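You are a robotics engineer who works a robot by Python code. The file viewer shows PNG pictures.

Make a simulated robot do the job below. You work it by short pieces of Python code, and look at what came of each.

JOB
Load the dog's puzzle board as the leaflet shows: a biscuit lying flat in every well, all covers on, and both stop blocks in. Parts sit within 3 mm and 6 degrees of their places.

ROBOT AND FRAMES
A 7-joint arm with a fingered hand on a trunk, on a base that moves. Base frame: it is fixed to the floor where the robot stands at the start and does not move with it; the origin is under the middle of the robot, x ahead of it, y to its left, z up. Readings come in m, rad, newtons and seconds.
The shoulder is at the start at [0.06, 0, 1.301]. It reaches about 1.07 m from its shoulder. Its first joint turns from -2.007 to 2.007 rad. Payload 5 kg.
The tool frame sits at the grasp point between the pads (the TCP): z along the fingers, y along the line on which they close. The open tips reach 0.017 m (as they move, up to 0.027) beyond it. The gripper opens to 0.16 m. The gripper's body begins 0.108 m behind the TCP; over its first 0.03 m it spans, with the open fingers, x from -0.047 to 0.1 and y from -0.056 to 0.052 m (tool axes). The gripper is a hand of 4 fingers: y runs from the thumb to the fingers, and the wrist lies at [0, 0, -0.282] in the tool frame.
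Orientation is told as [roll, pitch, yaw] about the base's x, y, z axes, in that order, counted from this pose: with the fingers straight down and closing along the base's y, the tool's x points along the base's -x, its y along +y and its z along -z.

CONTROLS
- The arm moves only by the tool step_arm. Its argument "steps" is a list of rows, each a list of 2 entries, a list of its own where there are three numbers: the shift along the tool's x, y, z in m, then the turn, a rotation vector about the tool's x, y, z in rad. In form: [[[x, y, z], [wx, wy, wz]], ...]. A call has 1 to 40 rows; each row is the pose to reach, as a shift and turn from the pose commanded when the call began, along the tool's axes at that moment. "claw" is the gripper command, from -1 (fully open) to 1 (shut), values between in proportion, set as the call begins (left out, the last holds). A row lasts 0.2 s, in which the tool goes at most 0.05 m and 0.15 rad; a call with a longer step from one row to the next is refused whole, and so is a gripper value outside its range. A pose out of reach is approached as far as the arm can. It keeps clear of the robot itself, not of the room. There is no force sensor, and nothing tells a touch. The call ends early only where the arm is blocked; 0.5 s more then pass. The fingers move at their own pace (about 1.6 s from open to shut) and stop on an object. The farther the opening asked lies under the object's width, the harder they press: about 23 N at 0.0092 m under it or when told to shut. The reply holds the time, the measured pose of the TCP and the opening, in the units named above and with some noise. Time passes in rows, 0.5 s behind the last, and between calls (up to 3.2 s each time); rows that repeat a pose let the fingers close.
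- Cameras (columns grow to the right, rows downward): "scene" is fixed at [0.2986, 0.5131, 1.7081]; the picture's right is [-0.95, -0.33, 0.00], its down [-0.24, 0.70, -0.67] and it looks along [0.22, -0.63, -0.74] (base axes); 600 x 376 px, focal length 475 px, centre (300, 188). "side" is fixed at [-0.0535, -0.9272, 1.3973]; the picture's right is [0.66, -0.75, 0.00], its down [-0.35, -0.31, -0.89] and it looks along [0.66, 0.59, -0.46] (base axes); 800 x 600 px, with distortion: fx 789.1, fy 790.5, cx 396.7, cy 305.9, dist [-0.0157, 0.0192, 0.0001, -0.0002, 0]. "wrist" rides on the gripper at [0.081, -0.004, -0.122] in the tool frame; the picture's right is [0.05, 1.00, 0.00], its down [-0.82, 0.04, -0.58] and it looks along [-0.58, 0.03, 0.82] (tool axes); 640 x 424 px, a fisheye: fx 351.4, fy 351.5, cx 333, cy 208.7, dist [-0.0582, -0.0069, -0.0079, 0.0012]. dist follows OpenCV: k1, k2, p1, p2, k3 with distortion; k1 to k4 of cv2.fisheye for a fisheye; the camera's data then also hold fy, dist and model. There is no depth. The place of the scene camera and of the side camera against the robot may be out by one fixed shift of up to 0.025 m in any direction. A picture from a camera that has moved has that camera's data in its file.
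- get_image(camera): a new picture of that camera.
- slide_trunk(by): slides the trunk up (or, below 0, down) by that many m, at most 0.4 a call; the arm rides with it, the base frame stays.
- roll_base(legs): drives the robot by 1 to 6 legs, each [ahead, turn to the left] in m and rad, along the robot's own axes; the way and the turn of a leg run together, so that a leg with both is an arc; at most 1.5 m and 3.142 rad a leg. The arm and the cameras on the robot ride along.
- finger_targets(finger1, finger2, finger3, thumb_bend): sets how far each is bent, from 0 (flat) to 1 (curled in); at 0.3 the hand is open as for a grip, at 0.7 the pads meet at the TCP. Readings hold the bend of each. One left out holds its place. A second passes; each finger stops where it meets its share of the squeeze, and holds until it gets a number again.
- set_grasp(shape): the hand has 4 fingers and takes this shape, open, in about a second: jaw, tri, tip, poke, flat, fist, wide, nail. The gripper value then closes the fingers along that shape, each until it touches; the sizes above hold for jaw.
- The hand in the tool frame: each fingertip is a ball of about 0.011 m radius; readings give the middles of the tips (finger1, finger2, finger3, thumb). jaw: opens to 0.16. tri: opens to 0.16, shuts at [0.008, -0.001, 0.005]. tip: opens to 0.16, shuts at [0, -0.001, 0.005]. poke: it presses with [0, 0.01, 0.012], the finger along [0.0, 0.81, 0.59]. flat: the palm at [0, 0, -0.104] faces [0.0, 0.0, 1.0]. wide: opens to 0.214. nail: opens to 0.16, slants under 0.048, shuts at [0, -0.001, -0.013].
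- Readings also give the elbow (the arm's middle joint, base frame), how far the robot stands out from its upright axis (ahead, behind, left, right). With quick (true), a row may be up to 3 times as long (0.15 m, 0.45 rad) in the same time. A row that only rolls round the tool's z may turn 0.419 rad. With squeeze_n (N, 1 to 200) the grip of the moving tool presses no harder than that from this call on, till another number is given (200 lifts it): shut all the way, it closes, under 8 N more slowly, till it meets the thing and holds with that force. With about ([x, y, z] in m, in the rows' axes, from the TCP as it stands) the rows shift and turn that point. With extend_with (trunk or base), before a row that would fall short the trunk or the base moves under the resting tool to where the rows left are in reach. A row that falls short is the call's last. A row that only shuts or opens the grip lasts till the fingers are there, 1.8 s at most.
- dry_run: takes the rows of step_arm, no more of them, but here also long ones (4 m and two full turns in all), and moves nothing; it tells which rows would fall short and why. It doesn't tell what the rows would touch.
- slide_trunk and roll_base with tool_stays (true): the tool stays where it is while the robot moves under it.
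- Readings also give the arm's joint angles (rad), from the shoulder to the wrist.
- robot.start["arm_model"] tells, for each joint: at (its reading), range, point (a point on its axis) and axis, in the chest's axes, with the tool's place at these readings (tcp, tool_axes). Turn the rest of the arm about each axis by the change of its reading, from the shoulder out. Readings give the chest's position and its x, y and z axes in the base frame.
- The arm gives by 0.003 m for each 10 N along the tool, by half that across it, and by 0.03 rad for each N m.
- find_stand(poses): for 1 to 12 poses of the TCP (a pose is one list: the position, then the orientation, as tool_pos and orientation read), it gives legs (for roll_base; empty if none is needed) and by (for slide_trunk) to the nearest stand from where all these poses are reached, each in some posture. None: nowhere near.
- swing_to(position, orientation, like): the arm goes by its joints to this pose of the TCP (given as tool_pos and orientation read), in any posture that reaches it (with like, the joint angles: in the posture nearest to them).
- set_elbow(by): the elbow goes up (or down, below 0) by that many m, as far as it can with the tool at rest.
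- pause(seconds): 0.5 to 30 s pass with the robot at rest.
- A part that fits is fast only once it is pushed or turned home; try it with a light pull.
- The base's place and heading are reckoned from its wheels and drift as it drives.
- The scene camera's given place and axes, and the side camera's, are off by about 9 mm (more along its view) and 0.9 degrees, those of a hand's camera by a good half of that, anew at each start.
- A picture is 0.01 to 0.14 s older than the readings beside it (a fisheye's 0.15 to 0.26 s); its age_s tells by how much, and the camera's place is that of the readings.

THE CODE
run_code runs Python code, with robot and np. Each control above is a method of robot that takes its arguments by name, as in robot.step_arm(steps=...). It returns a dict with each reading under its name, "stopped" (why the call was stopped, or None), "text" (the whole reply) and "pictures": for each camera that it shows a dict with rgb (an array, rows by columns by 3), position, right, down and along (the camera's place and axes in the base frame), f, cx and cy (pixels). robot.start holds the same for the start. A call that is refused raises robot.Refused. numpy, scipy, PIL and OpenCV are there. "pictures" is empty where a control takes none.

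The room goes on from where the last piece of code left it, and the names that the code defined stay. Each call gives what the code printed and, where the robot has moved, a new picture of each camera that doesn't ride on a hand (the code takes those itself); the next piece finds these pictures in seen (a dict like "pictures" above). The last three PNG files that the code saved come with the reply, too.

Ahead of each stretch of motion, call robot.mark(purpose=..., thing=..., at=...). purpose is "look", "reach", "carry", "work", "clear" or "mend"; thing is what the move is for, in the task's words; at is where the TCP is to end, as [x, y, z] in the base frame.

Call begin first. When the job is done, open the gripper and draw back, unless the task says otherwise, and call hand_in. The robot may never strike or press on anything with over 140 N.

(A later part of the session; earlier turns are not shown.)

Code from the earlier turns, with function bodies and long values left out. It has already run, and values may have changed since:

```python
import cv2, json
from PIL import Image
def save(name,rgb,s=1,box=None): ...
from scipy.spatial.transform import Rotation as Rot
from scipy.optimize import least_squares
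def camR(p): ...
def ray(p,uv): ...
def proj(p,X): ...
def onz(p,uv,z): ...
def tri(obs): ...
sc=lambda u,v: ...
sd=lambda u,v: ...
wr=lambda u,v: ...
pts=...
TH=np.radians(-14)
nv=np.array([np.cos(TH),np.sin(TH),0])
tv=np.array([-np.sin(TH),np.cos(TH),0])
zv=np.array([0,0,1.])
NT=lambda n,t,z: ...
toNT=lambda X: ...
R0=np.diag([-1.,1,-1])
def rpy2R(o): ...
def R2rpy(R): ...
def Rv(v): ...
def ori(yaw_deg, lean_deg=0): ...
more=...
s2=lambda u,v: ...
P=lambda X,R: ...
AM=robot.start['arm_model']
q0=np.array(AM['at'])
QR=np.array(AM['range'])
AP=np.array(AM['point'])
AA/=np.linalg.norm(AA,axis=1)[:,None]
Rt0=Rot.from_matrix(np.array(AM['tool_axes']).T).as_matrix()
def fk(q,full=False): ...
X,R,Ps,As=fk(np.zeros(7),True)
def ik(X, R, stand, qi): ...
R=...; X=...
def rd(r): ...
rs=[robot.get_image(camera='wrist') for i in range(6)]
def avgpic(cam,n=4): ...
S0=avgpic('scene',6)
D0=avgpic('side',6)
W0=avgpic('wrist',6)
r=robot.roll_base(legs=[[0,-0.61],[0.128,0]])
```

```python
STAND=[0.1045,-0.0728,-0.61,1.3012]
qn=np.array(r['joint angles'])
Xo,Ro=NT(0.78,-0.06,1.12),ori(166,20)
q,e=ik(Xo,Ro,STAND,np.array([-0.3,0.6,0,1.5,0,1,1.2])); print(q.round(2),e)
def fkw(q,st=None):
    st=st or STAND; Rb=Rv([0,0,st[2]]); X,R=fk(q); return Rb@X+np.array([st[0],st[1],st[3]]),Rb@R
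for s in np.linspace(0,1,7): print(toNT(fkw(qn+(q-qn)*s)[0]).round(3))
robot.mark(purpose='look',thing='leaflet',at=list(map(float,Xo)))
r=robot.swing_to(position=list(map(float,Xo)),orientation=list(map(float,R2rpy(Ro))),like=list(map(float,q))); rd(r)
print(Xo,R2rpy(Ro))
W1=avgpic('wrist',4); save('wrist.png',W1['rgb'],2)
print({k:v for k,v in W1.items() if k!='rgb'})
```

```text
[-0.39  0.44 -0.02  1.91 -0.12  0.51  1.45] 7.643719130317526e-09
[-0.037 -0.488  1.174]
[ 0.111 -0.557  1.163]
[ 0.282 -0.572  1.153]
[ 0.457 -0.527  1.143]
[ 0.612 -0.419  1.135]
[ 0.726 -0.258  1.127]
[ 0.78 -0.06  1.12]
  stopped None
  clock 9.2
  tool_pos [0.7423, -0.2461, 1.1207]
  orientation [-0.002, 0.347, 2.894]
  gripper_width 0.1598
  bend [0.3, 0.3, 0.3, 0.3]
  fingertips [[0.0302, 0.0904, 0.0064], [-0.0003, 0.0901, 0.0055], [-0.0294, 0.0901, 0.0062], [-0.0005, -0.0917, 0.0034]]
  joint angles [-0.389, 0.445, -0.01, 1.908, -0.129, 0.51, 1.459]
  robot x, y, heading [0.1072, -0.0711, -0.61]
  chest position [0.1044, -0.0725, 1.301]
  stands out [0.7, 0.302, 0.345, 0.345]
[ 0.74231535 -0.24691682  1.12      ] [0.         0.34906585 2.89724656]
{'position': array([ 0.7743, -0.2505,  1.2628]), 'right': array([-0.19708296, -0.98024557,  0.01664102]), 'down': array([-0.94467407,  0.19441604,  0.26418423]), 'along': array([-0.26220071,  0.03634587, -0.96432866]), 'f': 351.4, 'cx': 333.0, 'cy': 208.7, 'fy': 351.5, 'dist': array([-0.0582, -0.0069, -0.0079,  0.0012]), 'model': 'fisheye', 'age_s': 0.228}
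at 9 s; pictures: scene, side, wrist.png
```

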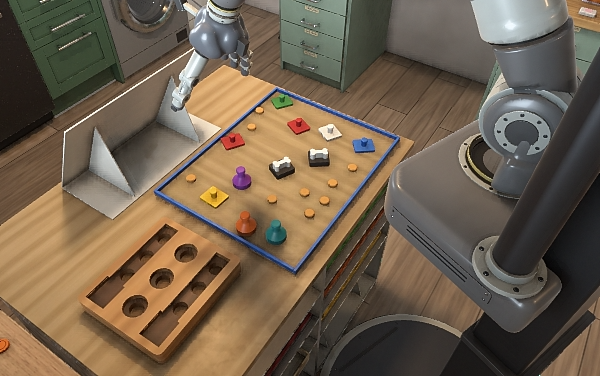

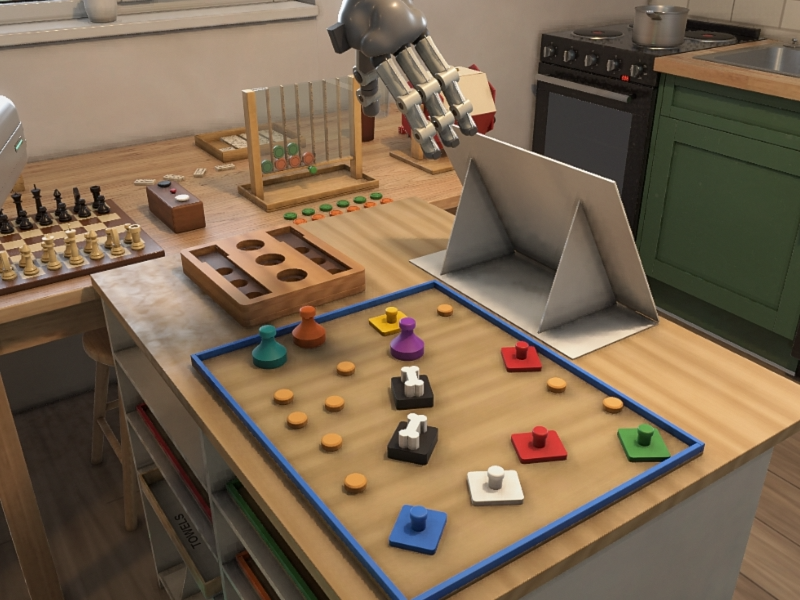

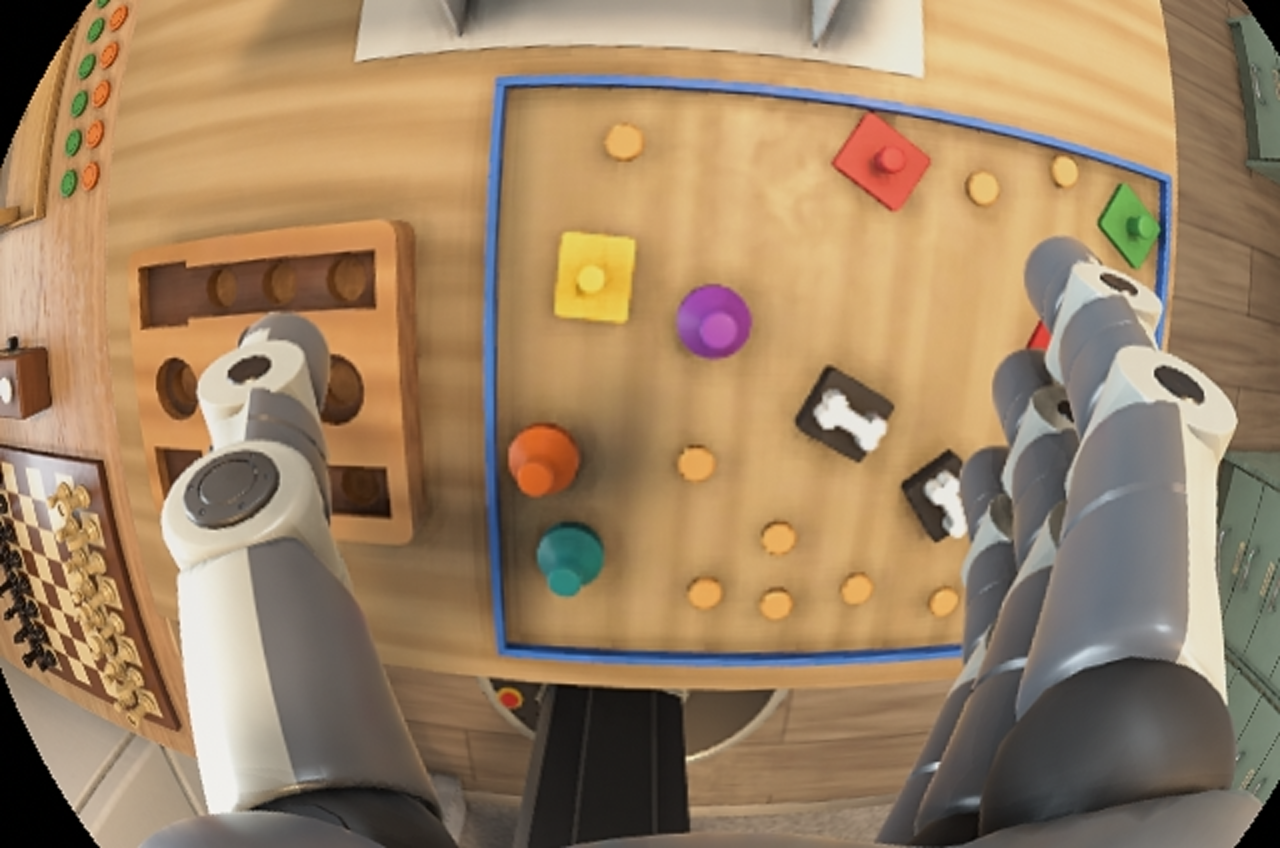

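```python
from scipy.spatial.transform import Slerp
CX,CR=Xo.copy(),Ro.copy(); LOG=[]; LAST=r
def rows_for(poses):
    return [[list(map(float,CR.T@(X-CX))),list(map(float,Rot.from_matrix(CR.T@R).as_rotvec()))] for X,R in poses]
def ang(Ra,Rb): return np.linalg.norm(Rot.from_matrix(Ra.T@Rb).as_rotvec())
def path(wps,v=0.04,wv=0.12,blend=0.03,vend=0.012,vstart=0.015,acc=0.012):
    """smooth rows through waypoints [(X,R),...] from the commanded pose; corners rounded; speeds per row"""
    Xs=[CX]+[np.array(w[0],float) for w in wps]; Rs=[CR]+[w[1] for w in wps]
    L=[max(np.linalg.norm(Xs[i+1]-Xs[i]),ang(Rs[i],Rs[i+1])*v/wv,1e-6) for i in range(len(wps))]
    S=np.r_[0,np.cumsum(L)]; sl=Slerp(S,Rot.from_matrix(np.array(Rs))); Xs=np.array(Xs)
    lin=lambda s:np.array([np.interp(s,S,Xs[:,k]) for k in range(3)])
    def at(s):
        for i in range(1,len(S)-1):
            b=min(blend,L[i-1]/2,L[i]/2)
            if abs(s-S[i])<b:
                u=(s-S[i]+b)/(2*b); return (1-u)**2*lin(S[i]-b)+2*u*(1-u)*Xs[i]+u*u*lin(S[i]+b)
        return lin(s)
    for N in range(1,200):
        st=np.array([min(v,vstart+acc*i,vend+acc*(N-1-i)) for i in range(N)])
        if st.sum()>=S[-1]-1e-9: break
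    ss=np.minimum(np.cumsum(st)*S[-1]/st.sum(),S[-1])
    return [(at(s),sl(s).as_matrix()) for s in ss]
def run(poses,**kw):
    global CX,CR,LAST
    assert len(poses)<=40,len(poses)
    r=robot.step_arm(steps=rows_for(poses),**kw); LAST=r
    X=np.array(r['tool_pos']); R=rpy2R(r['orientation'])
    if r['stopped']:
        print('STOPPED',r['stopped']); print(r['text']); CX,CR=X,R
    else: CX,CR=poses[-1][0].copy(),poses[-1][1].copy()
    LOG.append(dict(CX=CX.copy(),CR=CR.copy(),X=X,R=R,q=np.array(r['joint angles']),tips=np.array(r['fingertips']),w=r['gripper_width']))
    print('t',r['clock'],'at',toNT(X).round(4),'err mm',(toNT(X-CX)*1000).round(1),'mrad',(Rot.from_matrix(R@CR.T).as_rotvec()*1000).round(0),'w',r['gripper_width'],'q',r['joint angles'],'chest',r['chest position'][2])
    return r
def mark(p,t,X): robot.mark(purpose=p,thing=t,at=[float(round(x,4)) for x in X])
WP={}
def snap(name,n=3,s=2,box=None):
    p=avgpic('wrist',n); p['CX']=CX.copy(); p['CR']=CR.copy(); p['X']=np.array(LAST['tool_pos']); p['R']=rpy2R(LAST['orientation']); p['tips']=np.array(LAST['fingertips']); p['q']=np.array(LAST['joint angles']); p['chest']=np.array(LAST['chest position'])
    WP[name]=p
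    if s: save('wrist.png',p['rgb'],s,box)
    return p
W1=snap('over',3,0)
Xl,Rl=NT(1.095,-0.03,1.10),ori(166,32)
ps=path([(Xl,Rl)])
print(robot.dry_run(steps=rows_for(ps))['text'])
mark('look','leaflet',Xl); run(ps); p=snap('leaf',6,2)
```

```text
every row is in reach
fingertips at the last pose, as now bent (base frame): [[1.061, -0.388, 1.111], [1.037, -0.382, 1.095], [1.012, -0.376, 1.079], [1.08, -0.205, 1.097]]
t 11.9 at [ 1.0955 -0.0295  1.101 ] err mm [0.5 0.5 1. ] mrad [1. 1. 0.] w 0.1598 q [-0.433, 1.255, -0.075, 0.529, -0.197, 0.935, 1.367] chest 1.301
at 12 s; pictures: scene, side, wrist.png
```

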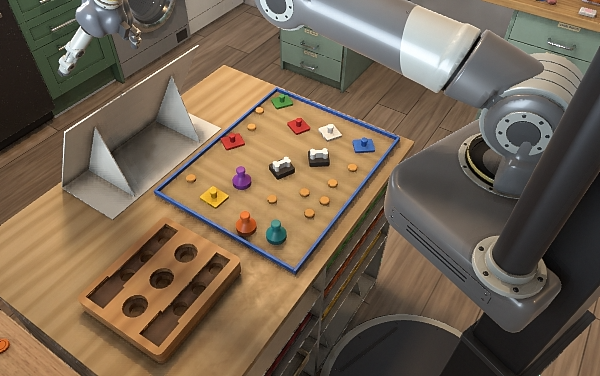

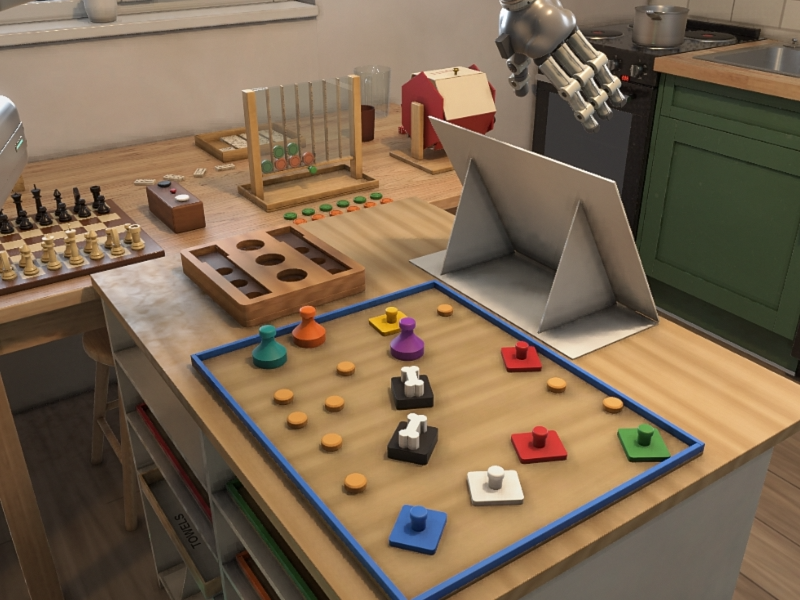

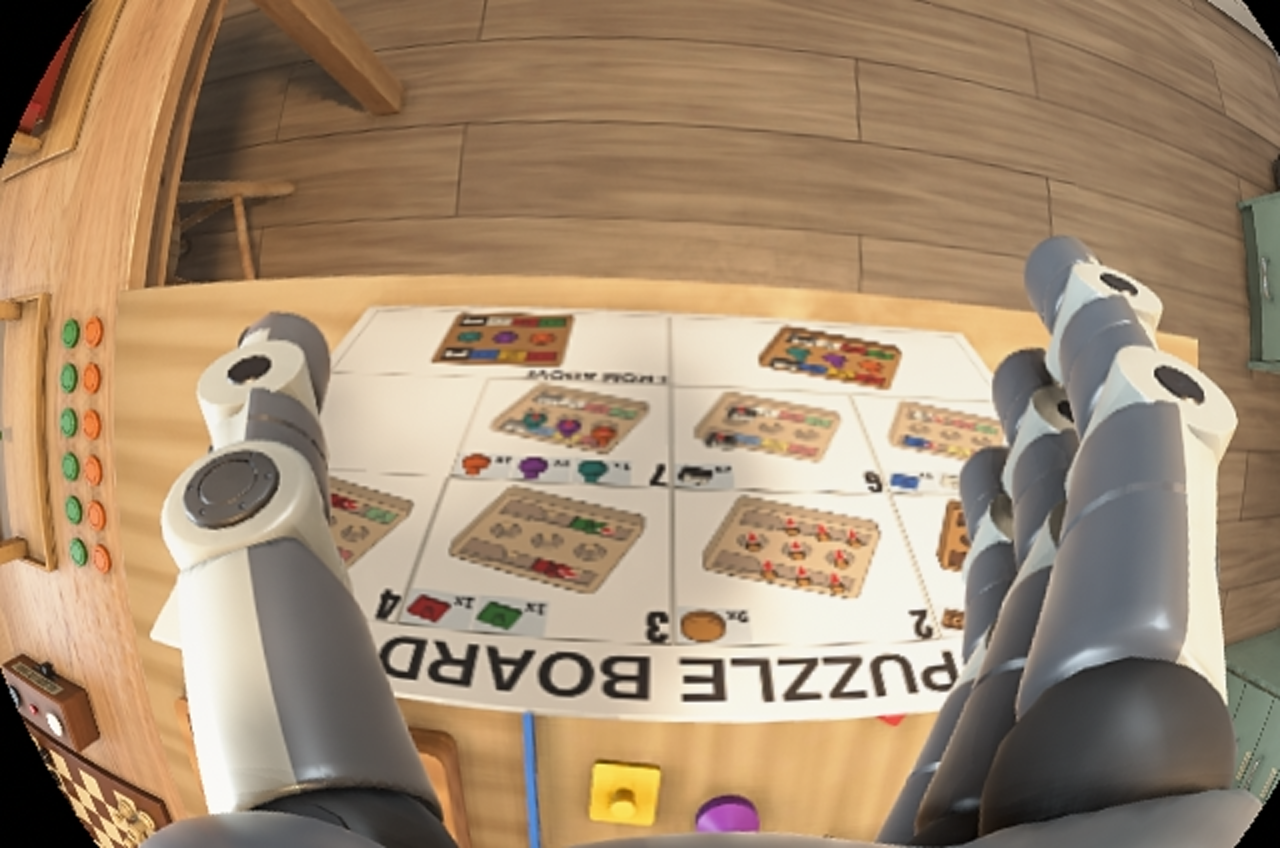

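```python
def warp(p,O,U,V,w,h,res,interp=cv2.INTER_CUBIC):
    i,j=np.meshgrid(np.arange(int(w/res)),np.arange(int(h/res)))
    X=O+(i[...,None]*res)*U+(j[...,None]*res)*V
    uv=proj(p,X.reshape(-1,3)).reshape(i.shape+(2,)).astype(np.float32)
    return cv2.remap(p['rgb'],uv[...,0],uv[...,1],interp)
top=NT(1.003,-0.25,1.04); dn=NT(0.16,0,-0.27); dn/=np.linalg.norm(dn)
Image.fromarray(warp(WP['leaf'],top-0.01*dn,tv,dn,0.46,0.34,0.0003)).save('leaf.png')
Image.fromarray(np.ascontiguousarray(cv2.resize(WP['leaf']['rgb'][145:330,160:510],None,fx=4.5,fy=4.5,interpolation=cv2.INTER_CUBIC)[::-1,::-1])).save('leaf2.png')
```

```text
at 12 s; pictures: leaf.png, leaf2.png
```

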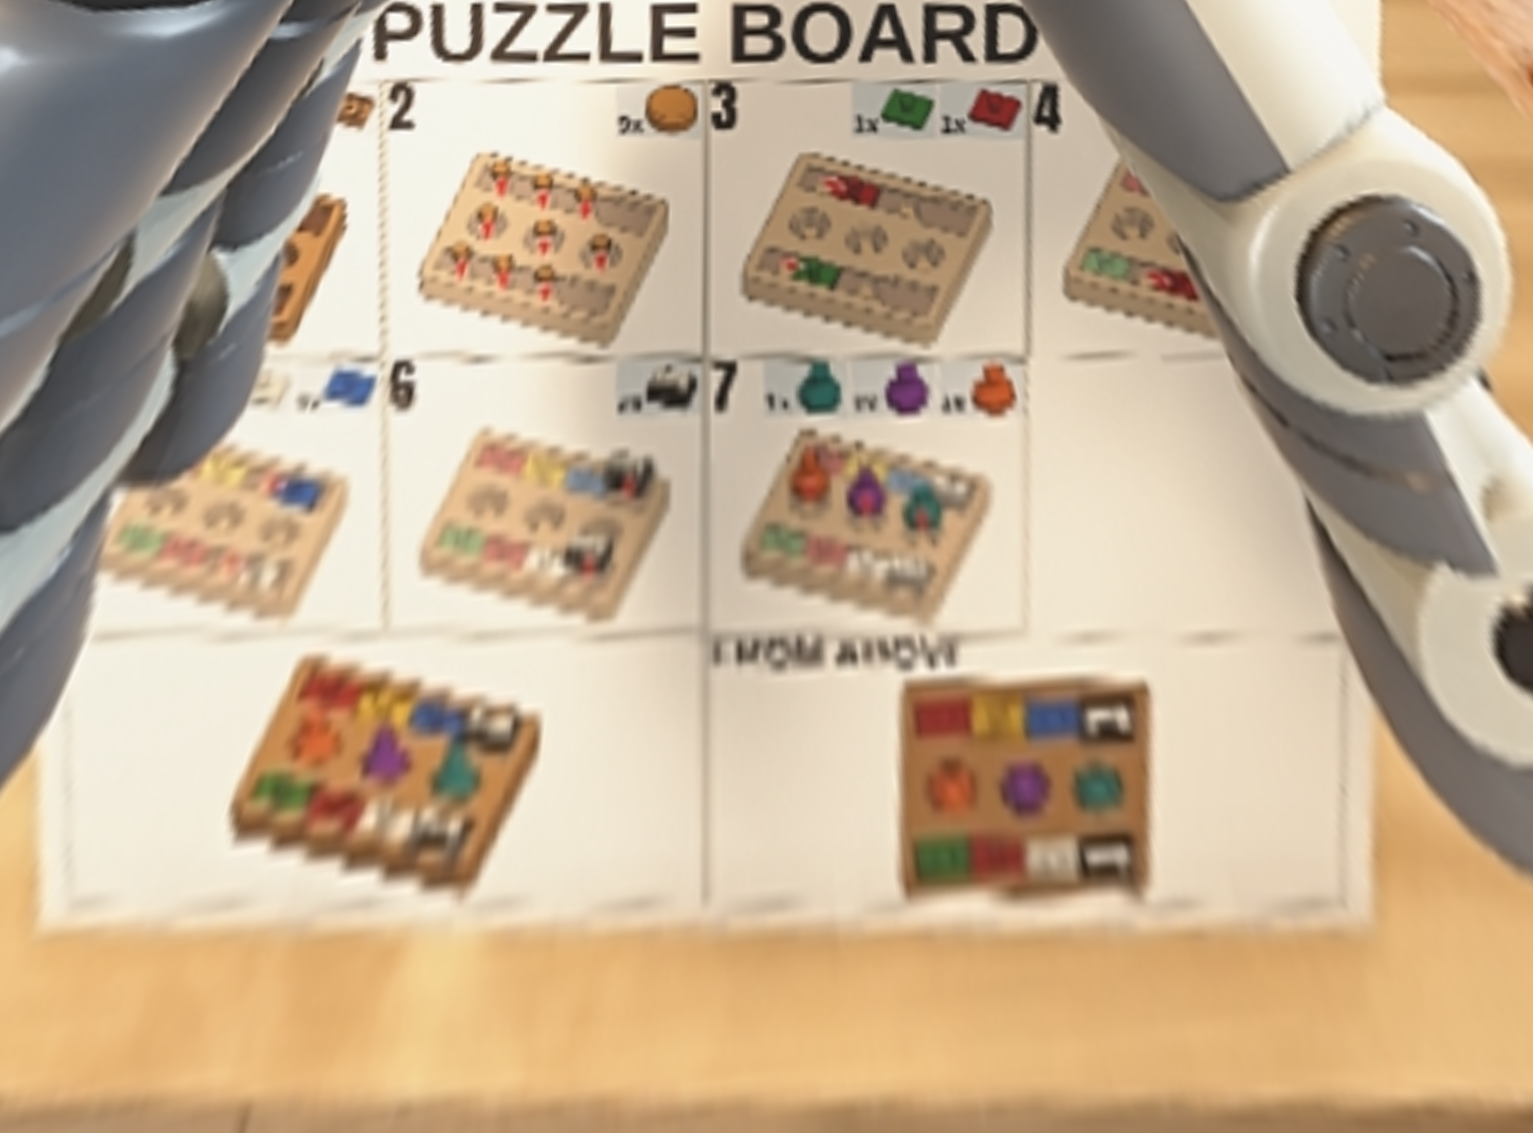

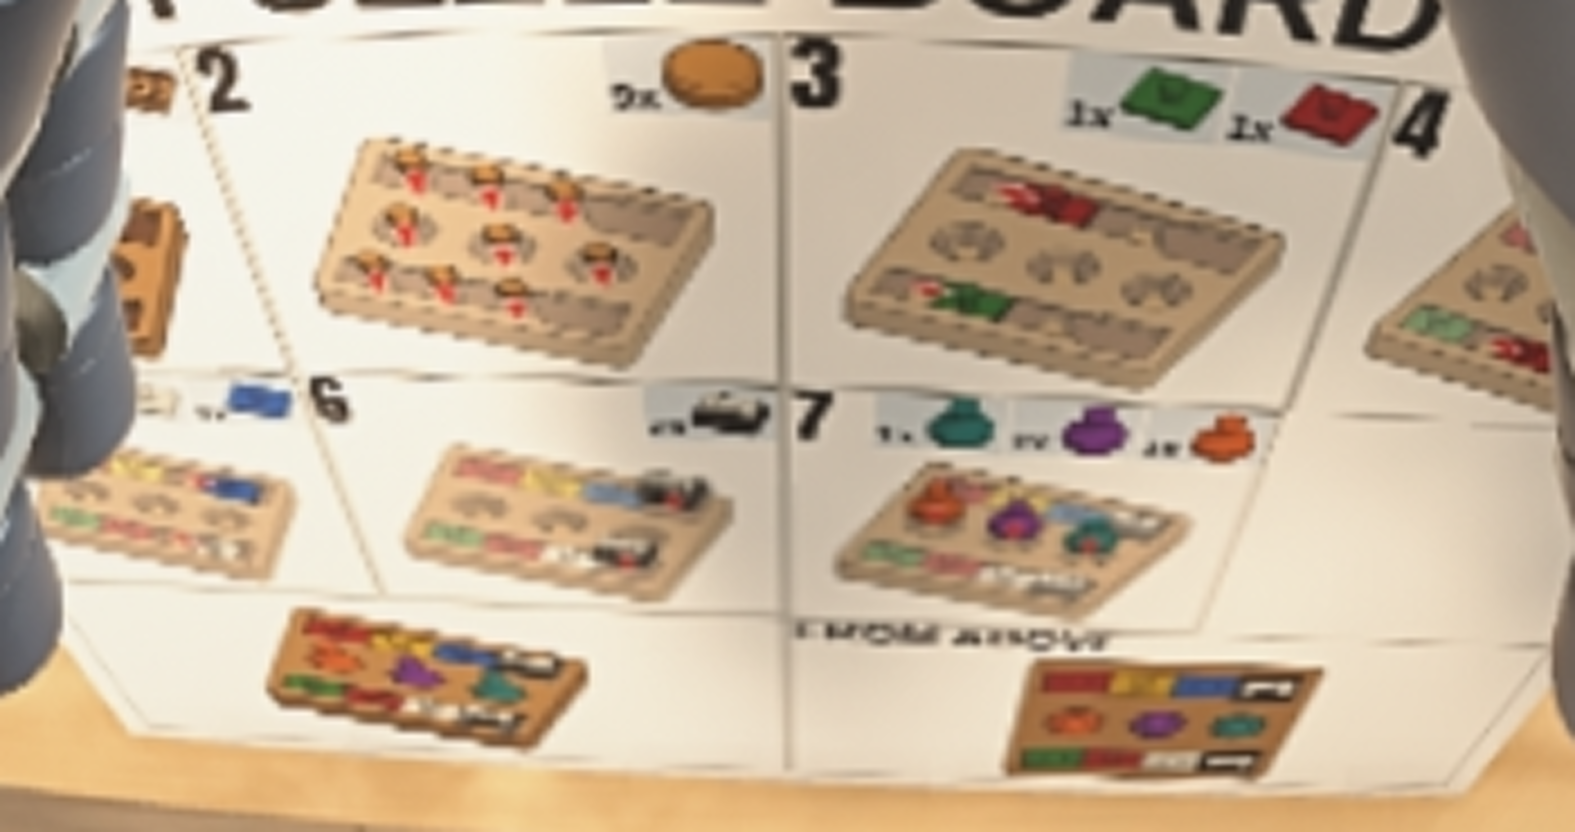

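```python
mark('reach','biscuit',NT(0.66,-0.06,0.78))
r=robot.set_grasp(shape='nail'); LAST=r; rd(r)
p=snap('leaf2',4,2)
Image.fromarray(warp(p,top-0.03*dn,tv,dn,0.46,0.36,0.0004)).save('leaf.png')
```

```text
stopped None
  clock 12.8
  tool_pos [1.0561, -0.2936, 1.1014]
  orientation [-0.001, 0.559, 2.896]
  gripper_width 0.1598
  bend [0.04, 0.3, 0.04, 0.26]
  fingertips [[0.0305, 0.1218, -0.0116], [-0.0003, 0.0901, 0.0055], [-0.0297, 0.1222, -0.0119], [0.0003, -0.0927, 0.0027]]
  joint angles [-0.433, 1.251, -0.073, 0.536, -0.195, 0.929, 1.368]
  robot x, y, heading [0.1072, -0.0711, -0.61]
  chest position [0.1044, -0.0724, 1.301]
  stands out [0.983, 0.302, 0.472, 0.345]
at 13 s; pictures: scene, side, wrist.png, leaf.png
```

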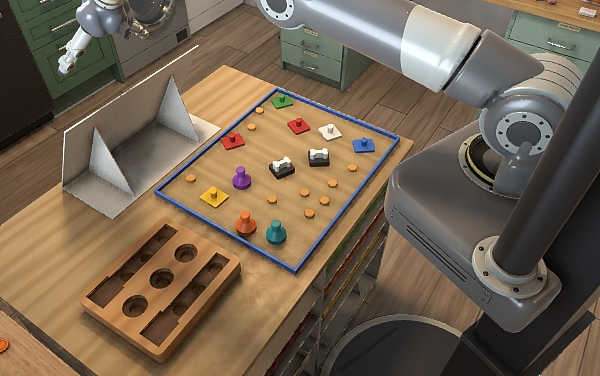

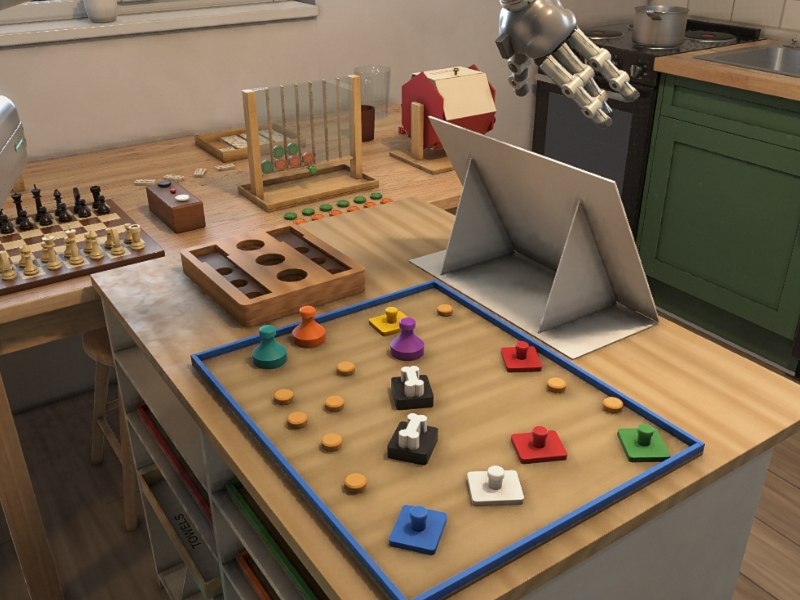

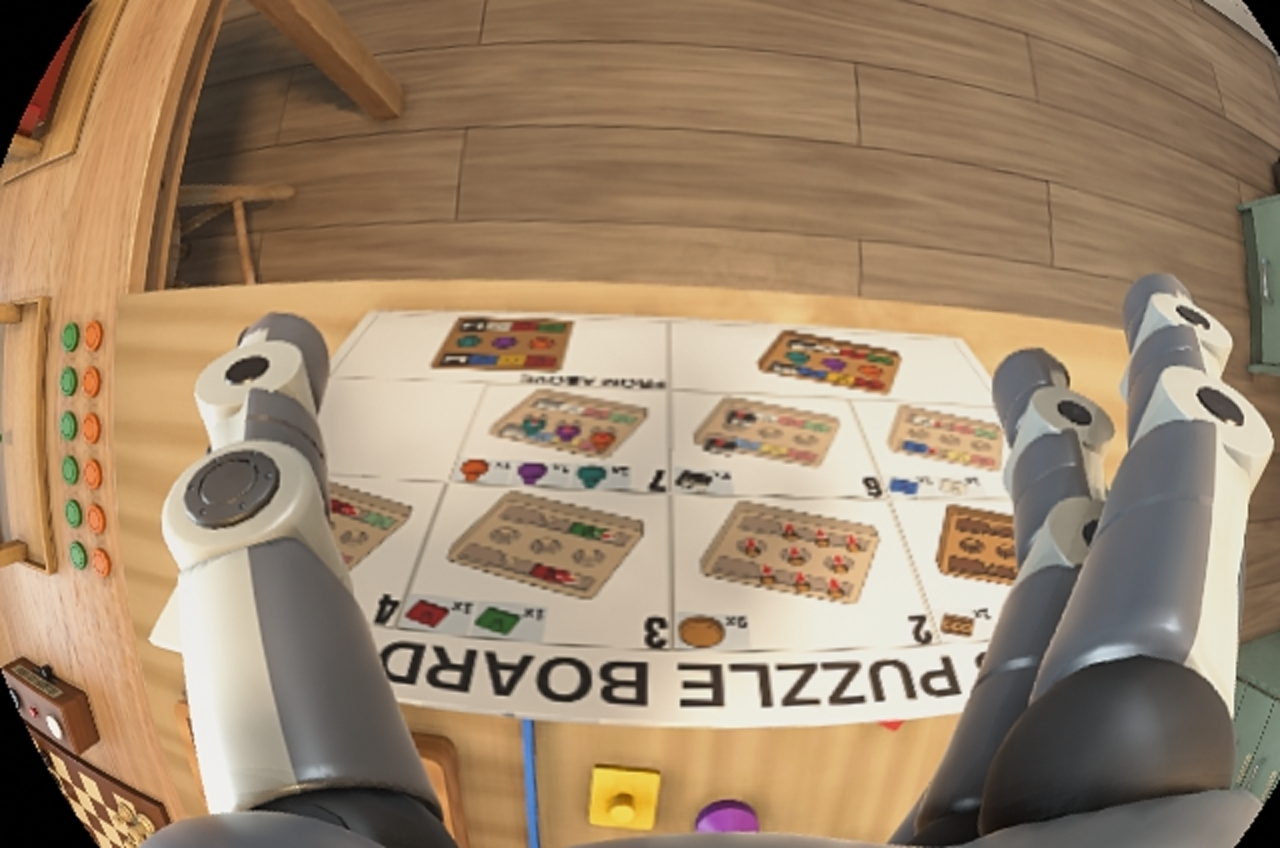

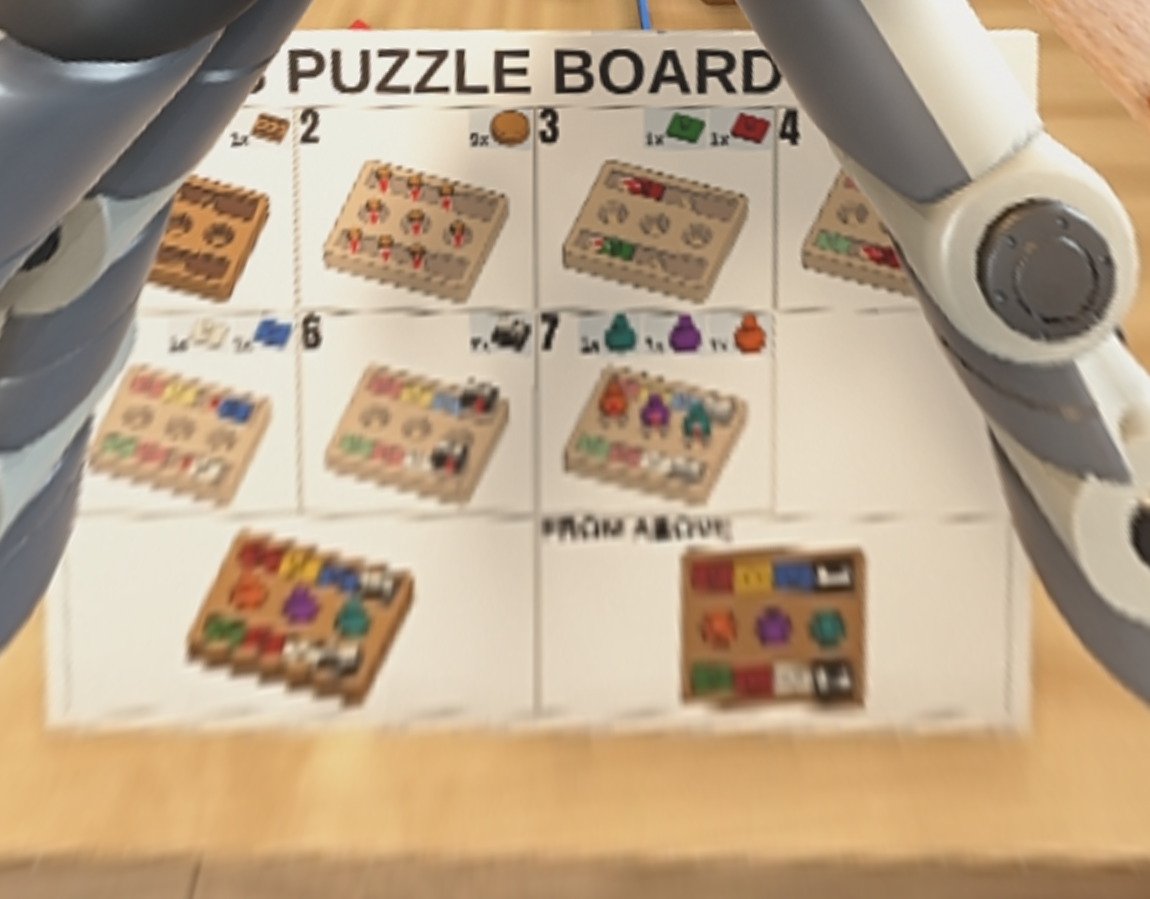

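```python
for k,p in WP.items():
    print(k,(p['R'].T@(p['position']-p['X'])).round(4),(p['R'].T@p['along']).round(4),'| cmd',(p['CR'].T@(p['position']-p['CX'])).round(4),(p['CR'].T@p['along']).round(4))
cl=lambda w: float(1-2*w/0.16)
Xa,Ra=NT(0.66,-0.06,1.06),ori(166,0)
ps=path([(NT(0.92,-0.04,1.12),ori(166,20)),(Xa,Ra)],blend=0.1)
run(ps,claw=cl(0.036)); rd(LAST); p=snap('a1',3,2)
```

```text
over [ 0.0785 -0.0038 -0.1227] [-0.5754  0.0307  0.8173] | cmd [ 0.0788 -0.0043 -0.1233] [-0.5772  0.0282  0.8162]
leaf [ 0.0807 -0.0037 -0.1234] [-0.5765  0.0323  0.8164] | cmd [ 0.0818 -0.0041 -0.1239] [-0.5778  0.0315  0.8156]
leaf2 [ 0.0796 -0.0043 -0.1219] [-0.5773  0.0278  0.816 ] | cmd [ 0.081  -0.0048 -0.1227] [-0.577   0.0269  0.8163]
t 16.0 at [ 0.659  -0.0599  1.0595] err mm [-1.   0.1 -0.5] mrad [-4.  1.  2.] w 0.0363 q [-0.426, 0.473, -0.051, 2.005, -0.168, 0.77, 1.361] chest 1.3007
  stopped None
  clock 16.0
  tool_pos [0.6249, -0.2175, 1.0595]
  orientation [0.004, 0.0, 2.899]
  gripper_width 0.0363
  bend [0.01, 0.66, 0.02, 0.51]
  fingertips [[0.0299, 0.1246, -0.0152], [-0.0001, 0.0299, -0.0123], [-0.0306, 0.1229, -0.0129], [-0.0001, -0.0305, -0.0135]]
  joint angles [-0.426, 0.473, -0.051, 2.005, -0.168, 0.77, 1.361]
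  robot x, y, heading [0.1072, -0.0711, -0.61]
  chest position [0.1044, -0.0725, 1.3007]
  stands out [0.611, 0.302, 0.345, 0.345]
at 16 s; pictures: scene, side, wrist.png
```

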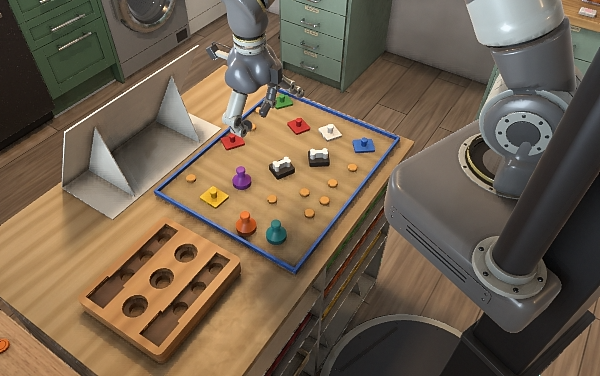

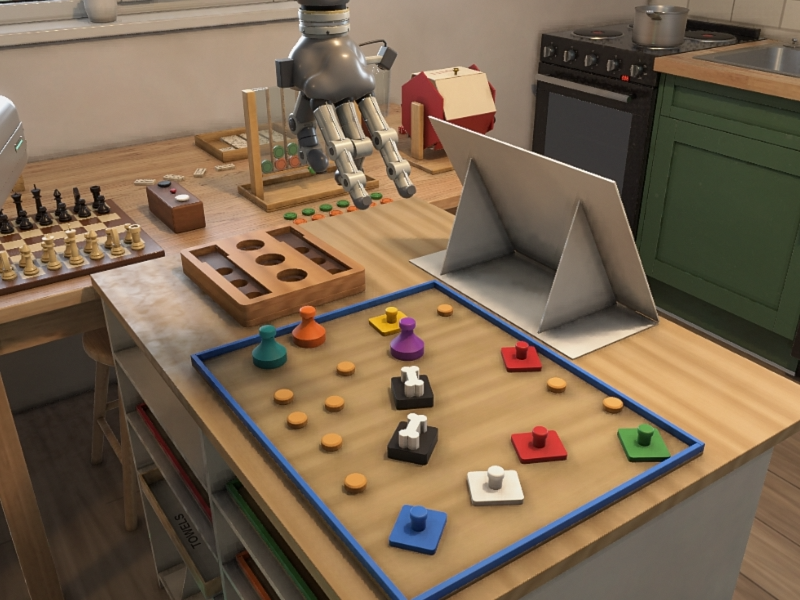

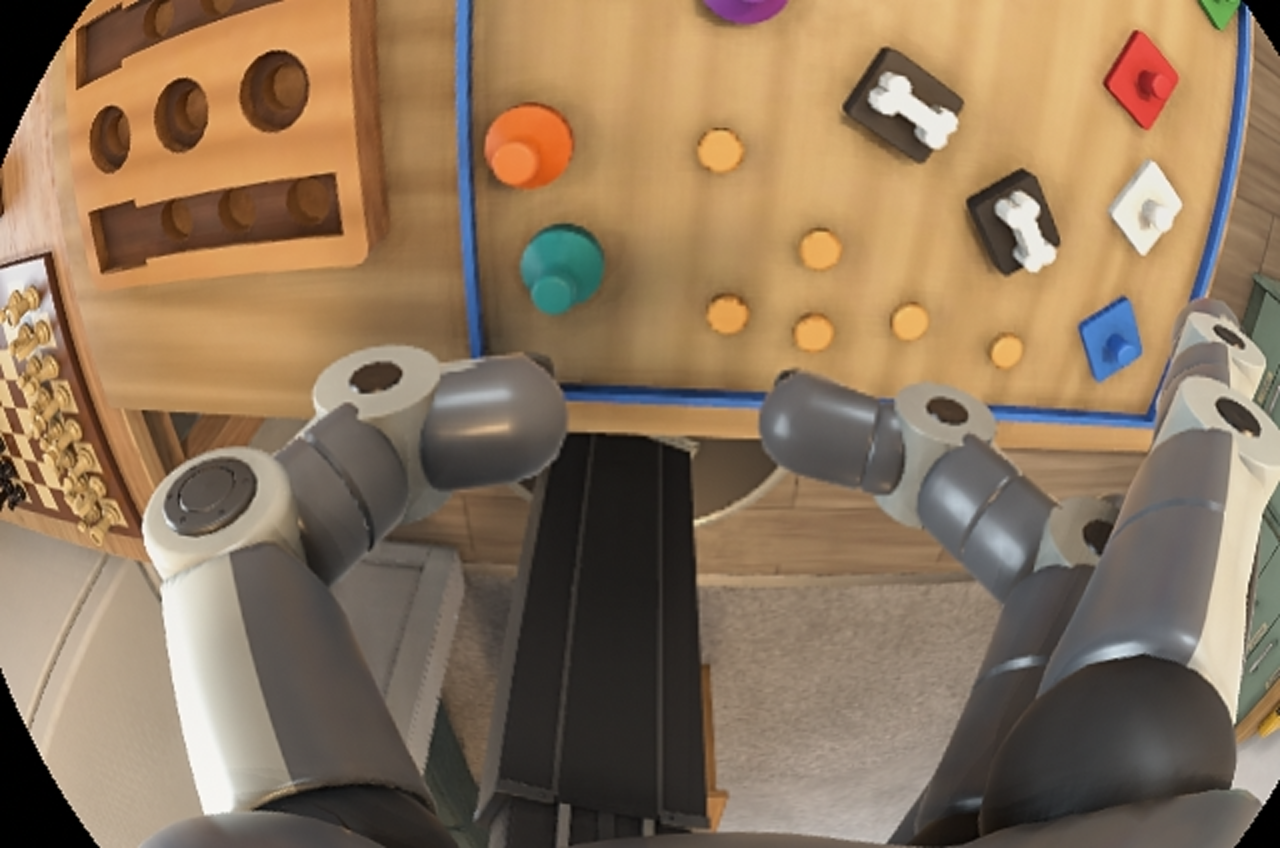

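```python
p=WP['a1']
save('c1.png',p['rgb'],5,(150,150,470,280))
Image.fromarray(warp(WP['over'],NT(0.98,0.45,0.778),-tv,-nv,0.95,0.54,0.0006)).save('c2.png')
Image.fromarray(warp(WP['a1'],NT(0.98,0.45,0.778),-tv,-nv,0.95,0.54,0.0006)).save('c3.png')
```

```text
at 16 s; pictures: c1.png, c2.png, c3.png
```

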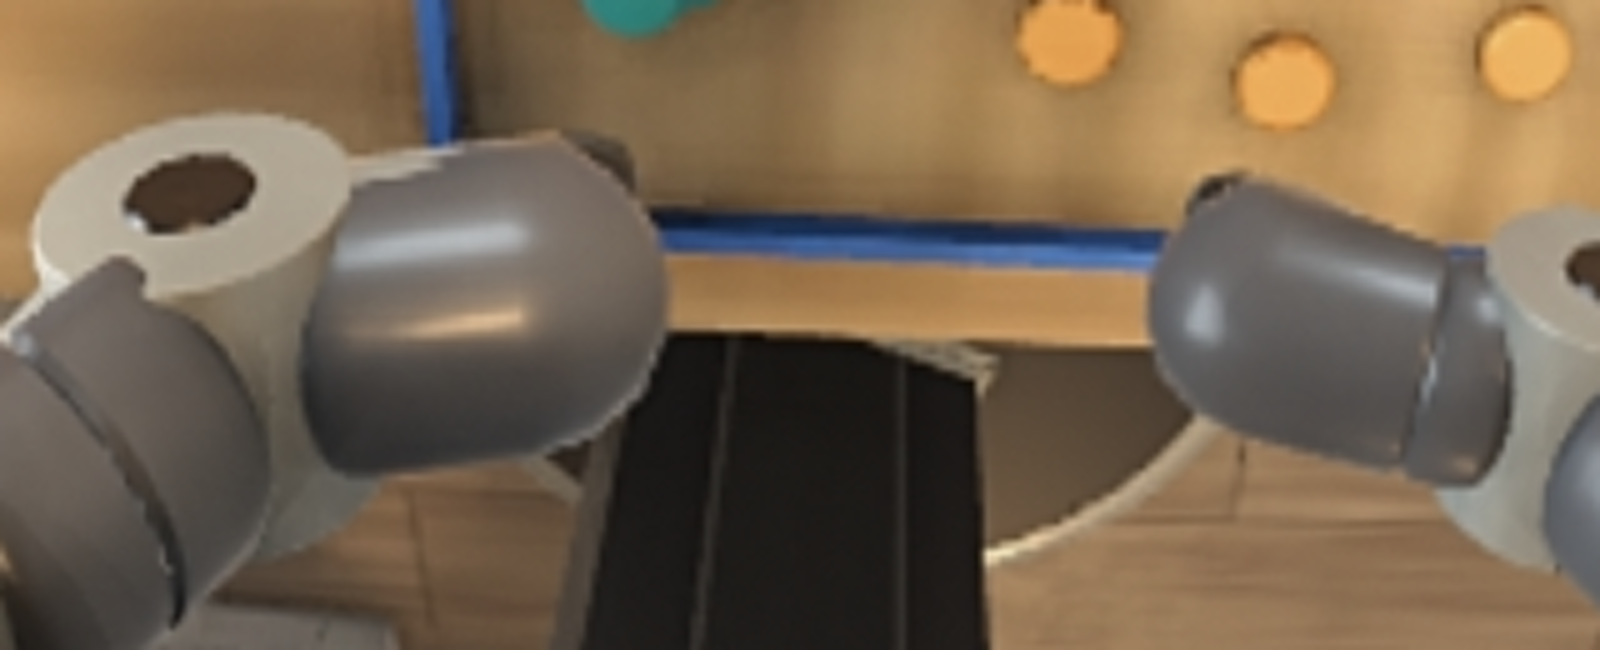

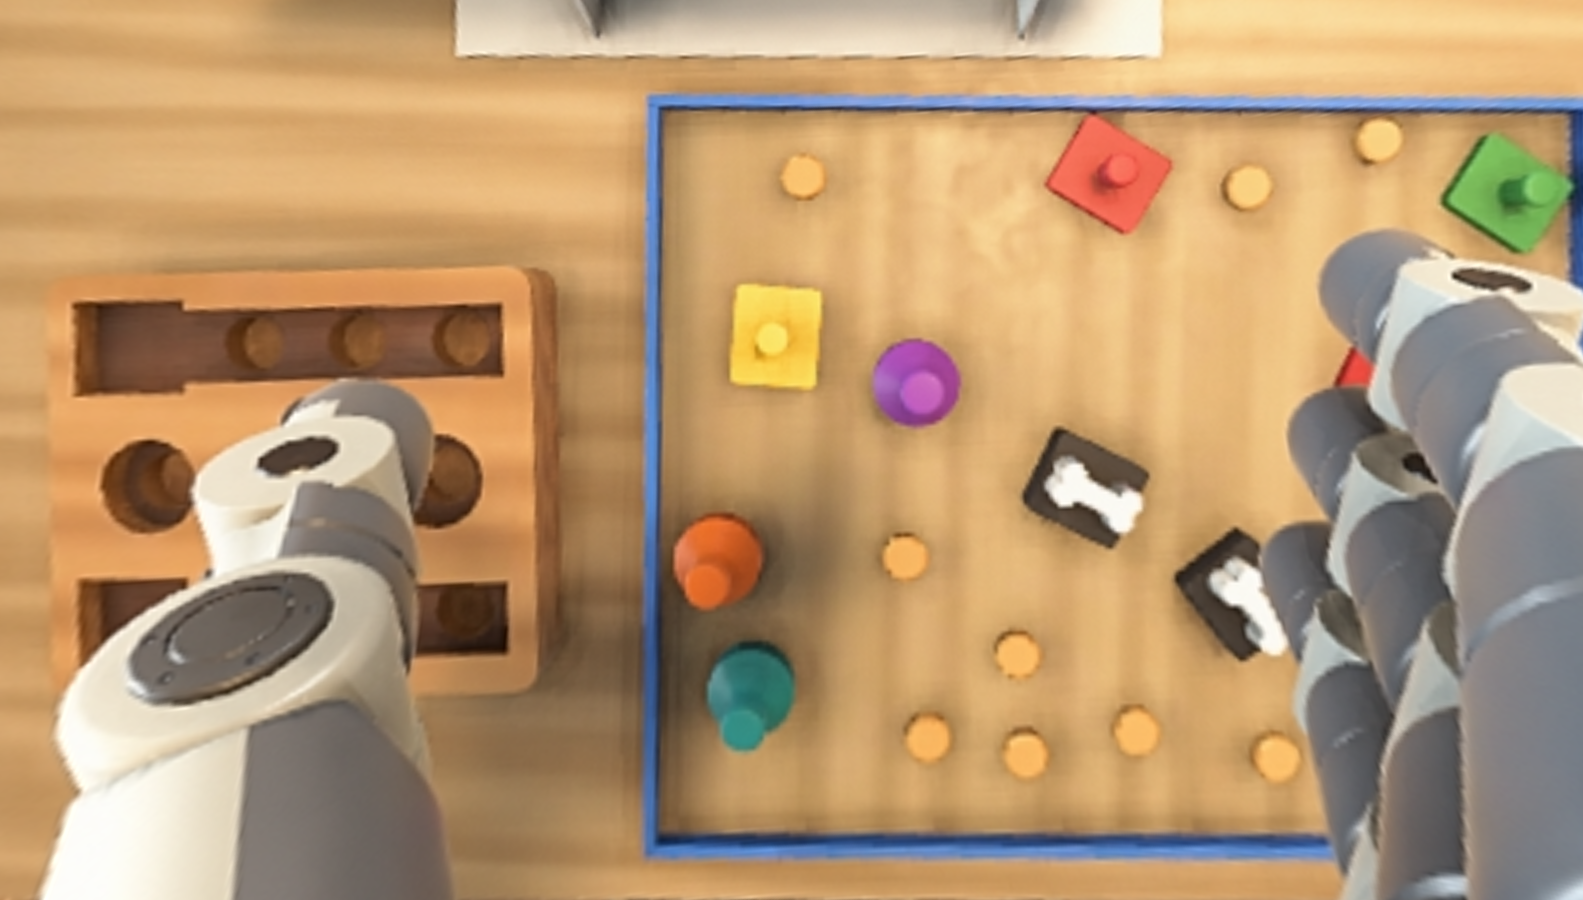

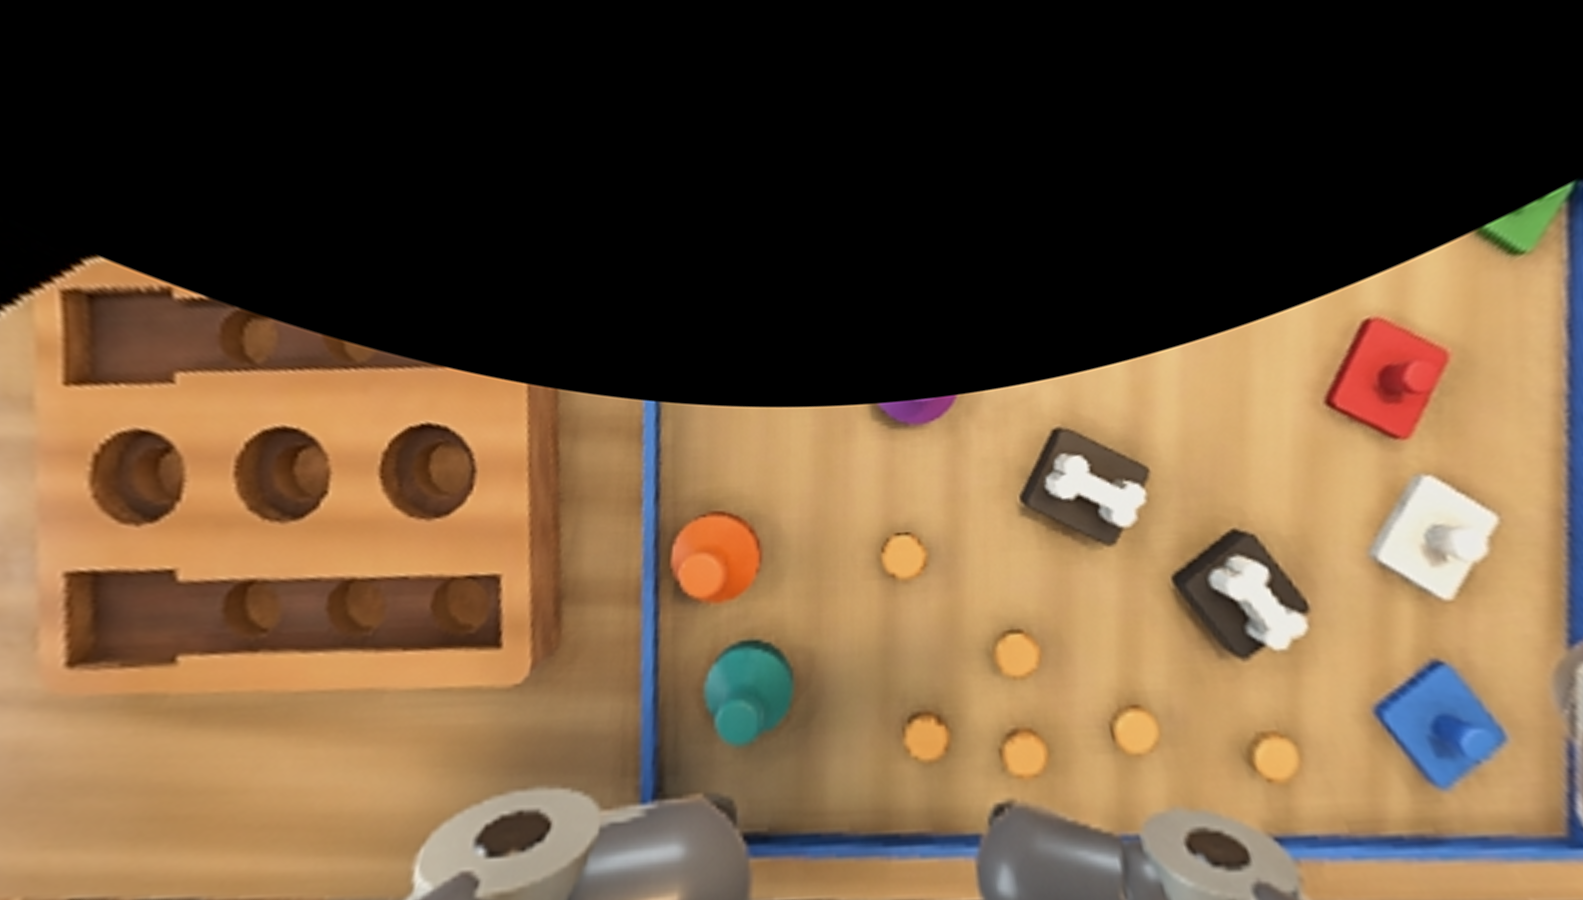

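```python
# nominal mount from the pictures' data
Mp=np.array([0.081,-0.004,-0.122]); MR=Rot.from_matrix(np.array([camR(p)@p['R'] for p in WP.values()]+[camR(W0)@R0])).mean().as_matrix()
print(MR.round(4)); print([ (p['R'].T@(p['position']-p['X'])).round(4) for p in WP.values()])
def toolcam(d=np.zeros(6),base=None):
    p=dict(base or WP['a1']); p['position']=Mp+d[:3]; Rm=MR@Rv(d[3:]).T; p['right'],p['down'],p['along']=Rm; return p
def ballsil(p,C,r,n=60):
    d=C-p['position']; D=np.linalg.norm(d); d/=D; a=np.cross(d,[0,1,0.01]); a/=np.linalg.norm(a); b=np.cross(d,a); th=np.linspace(0,2*np.pi,n)
    s=r/D; return p['position']+D*(np.sqrt(1-s*s)*d+s*(np.outer(np.cos(th),a)+np.outer(np.sin(th),b)))
def overlay(p,curves,name,s=3,box=None,rgb=None,col=(0,255,0),ret=False):
    rgb=p['rgb'] if rgb is None else rgb
    box=box or (0,0,rgb.shape[1],rgb.shape[0])
    im=cv2.resize(np.ascontiguousarray(rgb[box[1]:box[3],box[0]:box[2]]),None,fx=s,fy=s,interpolation=cv2.INTER_CUBIC)
    for c in curves:
        uv=(proj(p,c)-np.array(box[:2])+.5)*s-.5
        if len(uv)==1: cv2.circle(im,tuple(np.round(uv[0]).astype(int)),2,col,-1)
        else: cv2.polylines(im,[np.round(uv*16).astype(np.int32)],False,col,1,cv2.LINE_AA,4)
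    if ret: return im
    Image.fromarray(im).save(name)
ims=[]
for k in ('leaf','leaf2','a1'):
    p=toolcam(base=WP[k]); ims.append(overlay(p,[ballsil(p,t,0.011) for t in WP[k]['tips']],None,3,(90,100,640,270),ret=True))
Image.fromarray(np.vstack(ims)).save('c1.png')
```

```text
[[ 5.110e-02  9.987e-01 -1.000e-04]
 [-8.156e-01  4.170e-02 -5.771e-01]
 [-5.763e-01  2.950e-02  8.167e-01]]
[array([ 0.0785, -0.0038, -0.1227]), array([ 0.0807, -0.0037, -0.1234]), array([ 0.0796, -0.0043, -0.1219]), array([ 0.0807, -0.0047, -0.1228])]
at 16 s; pictures: c1.png
```

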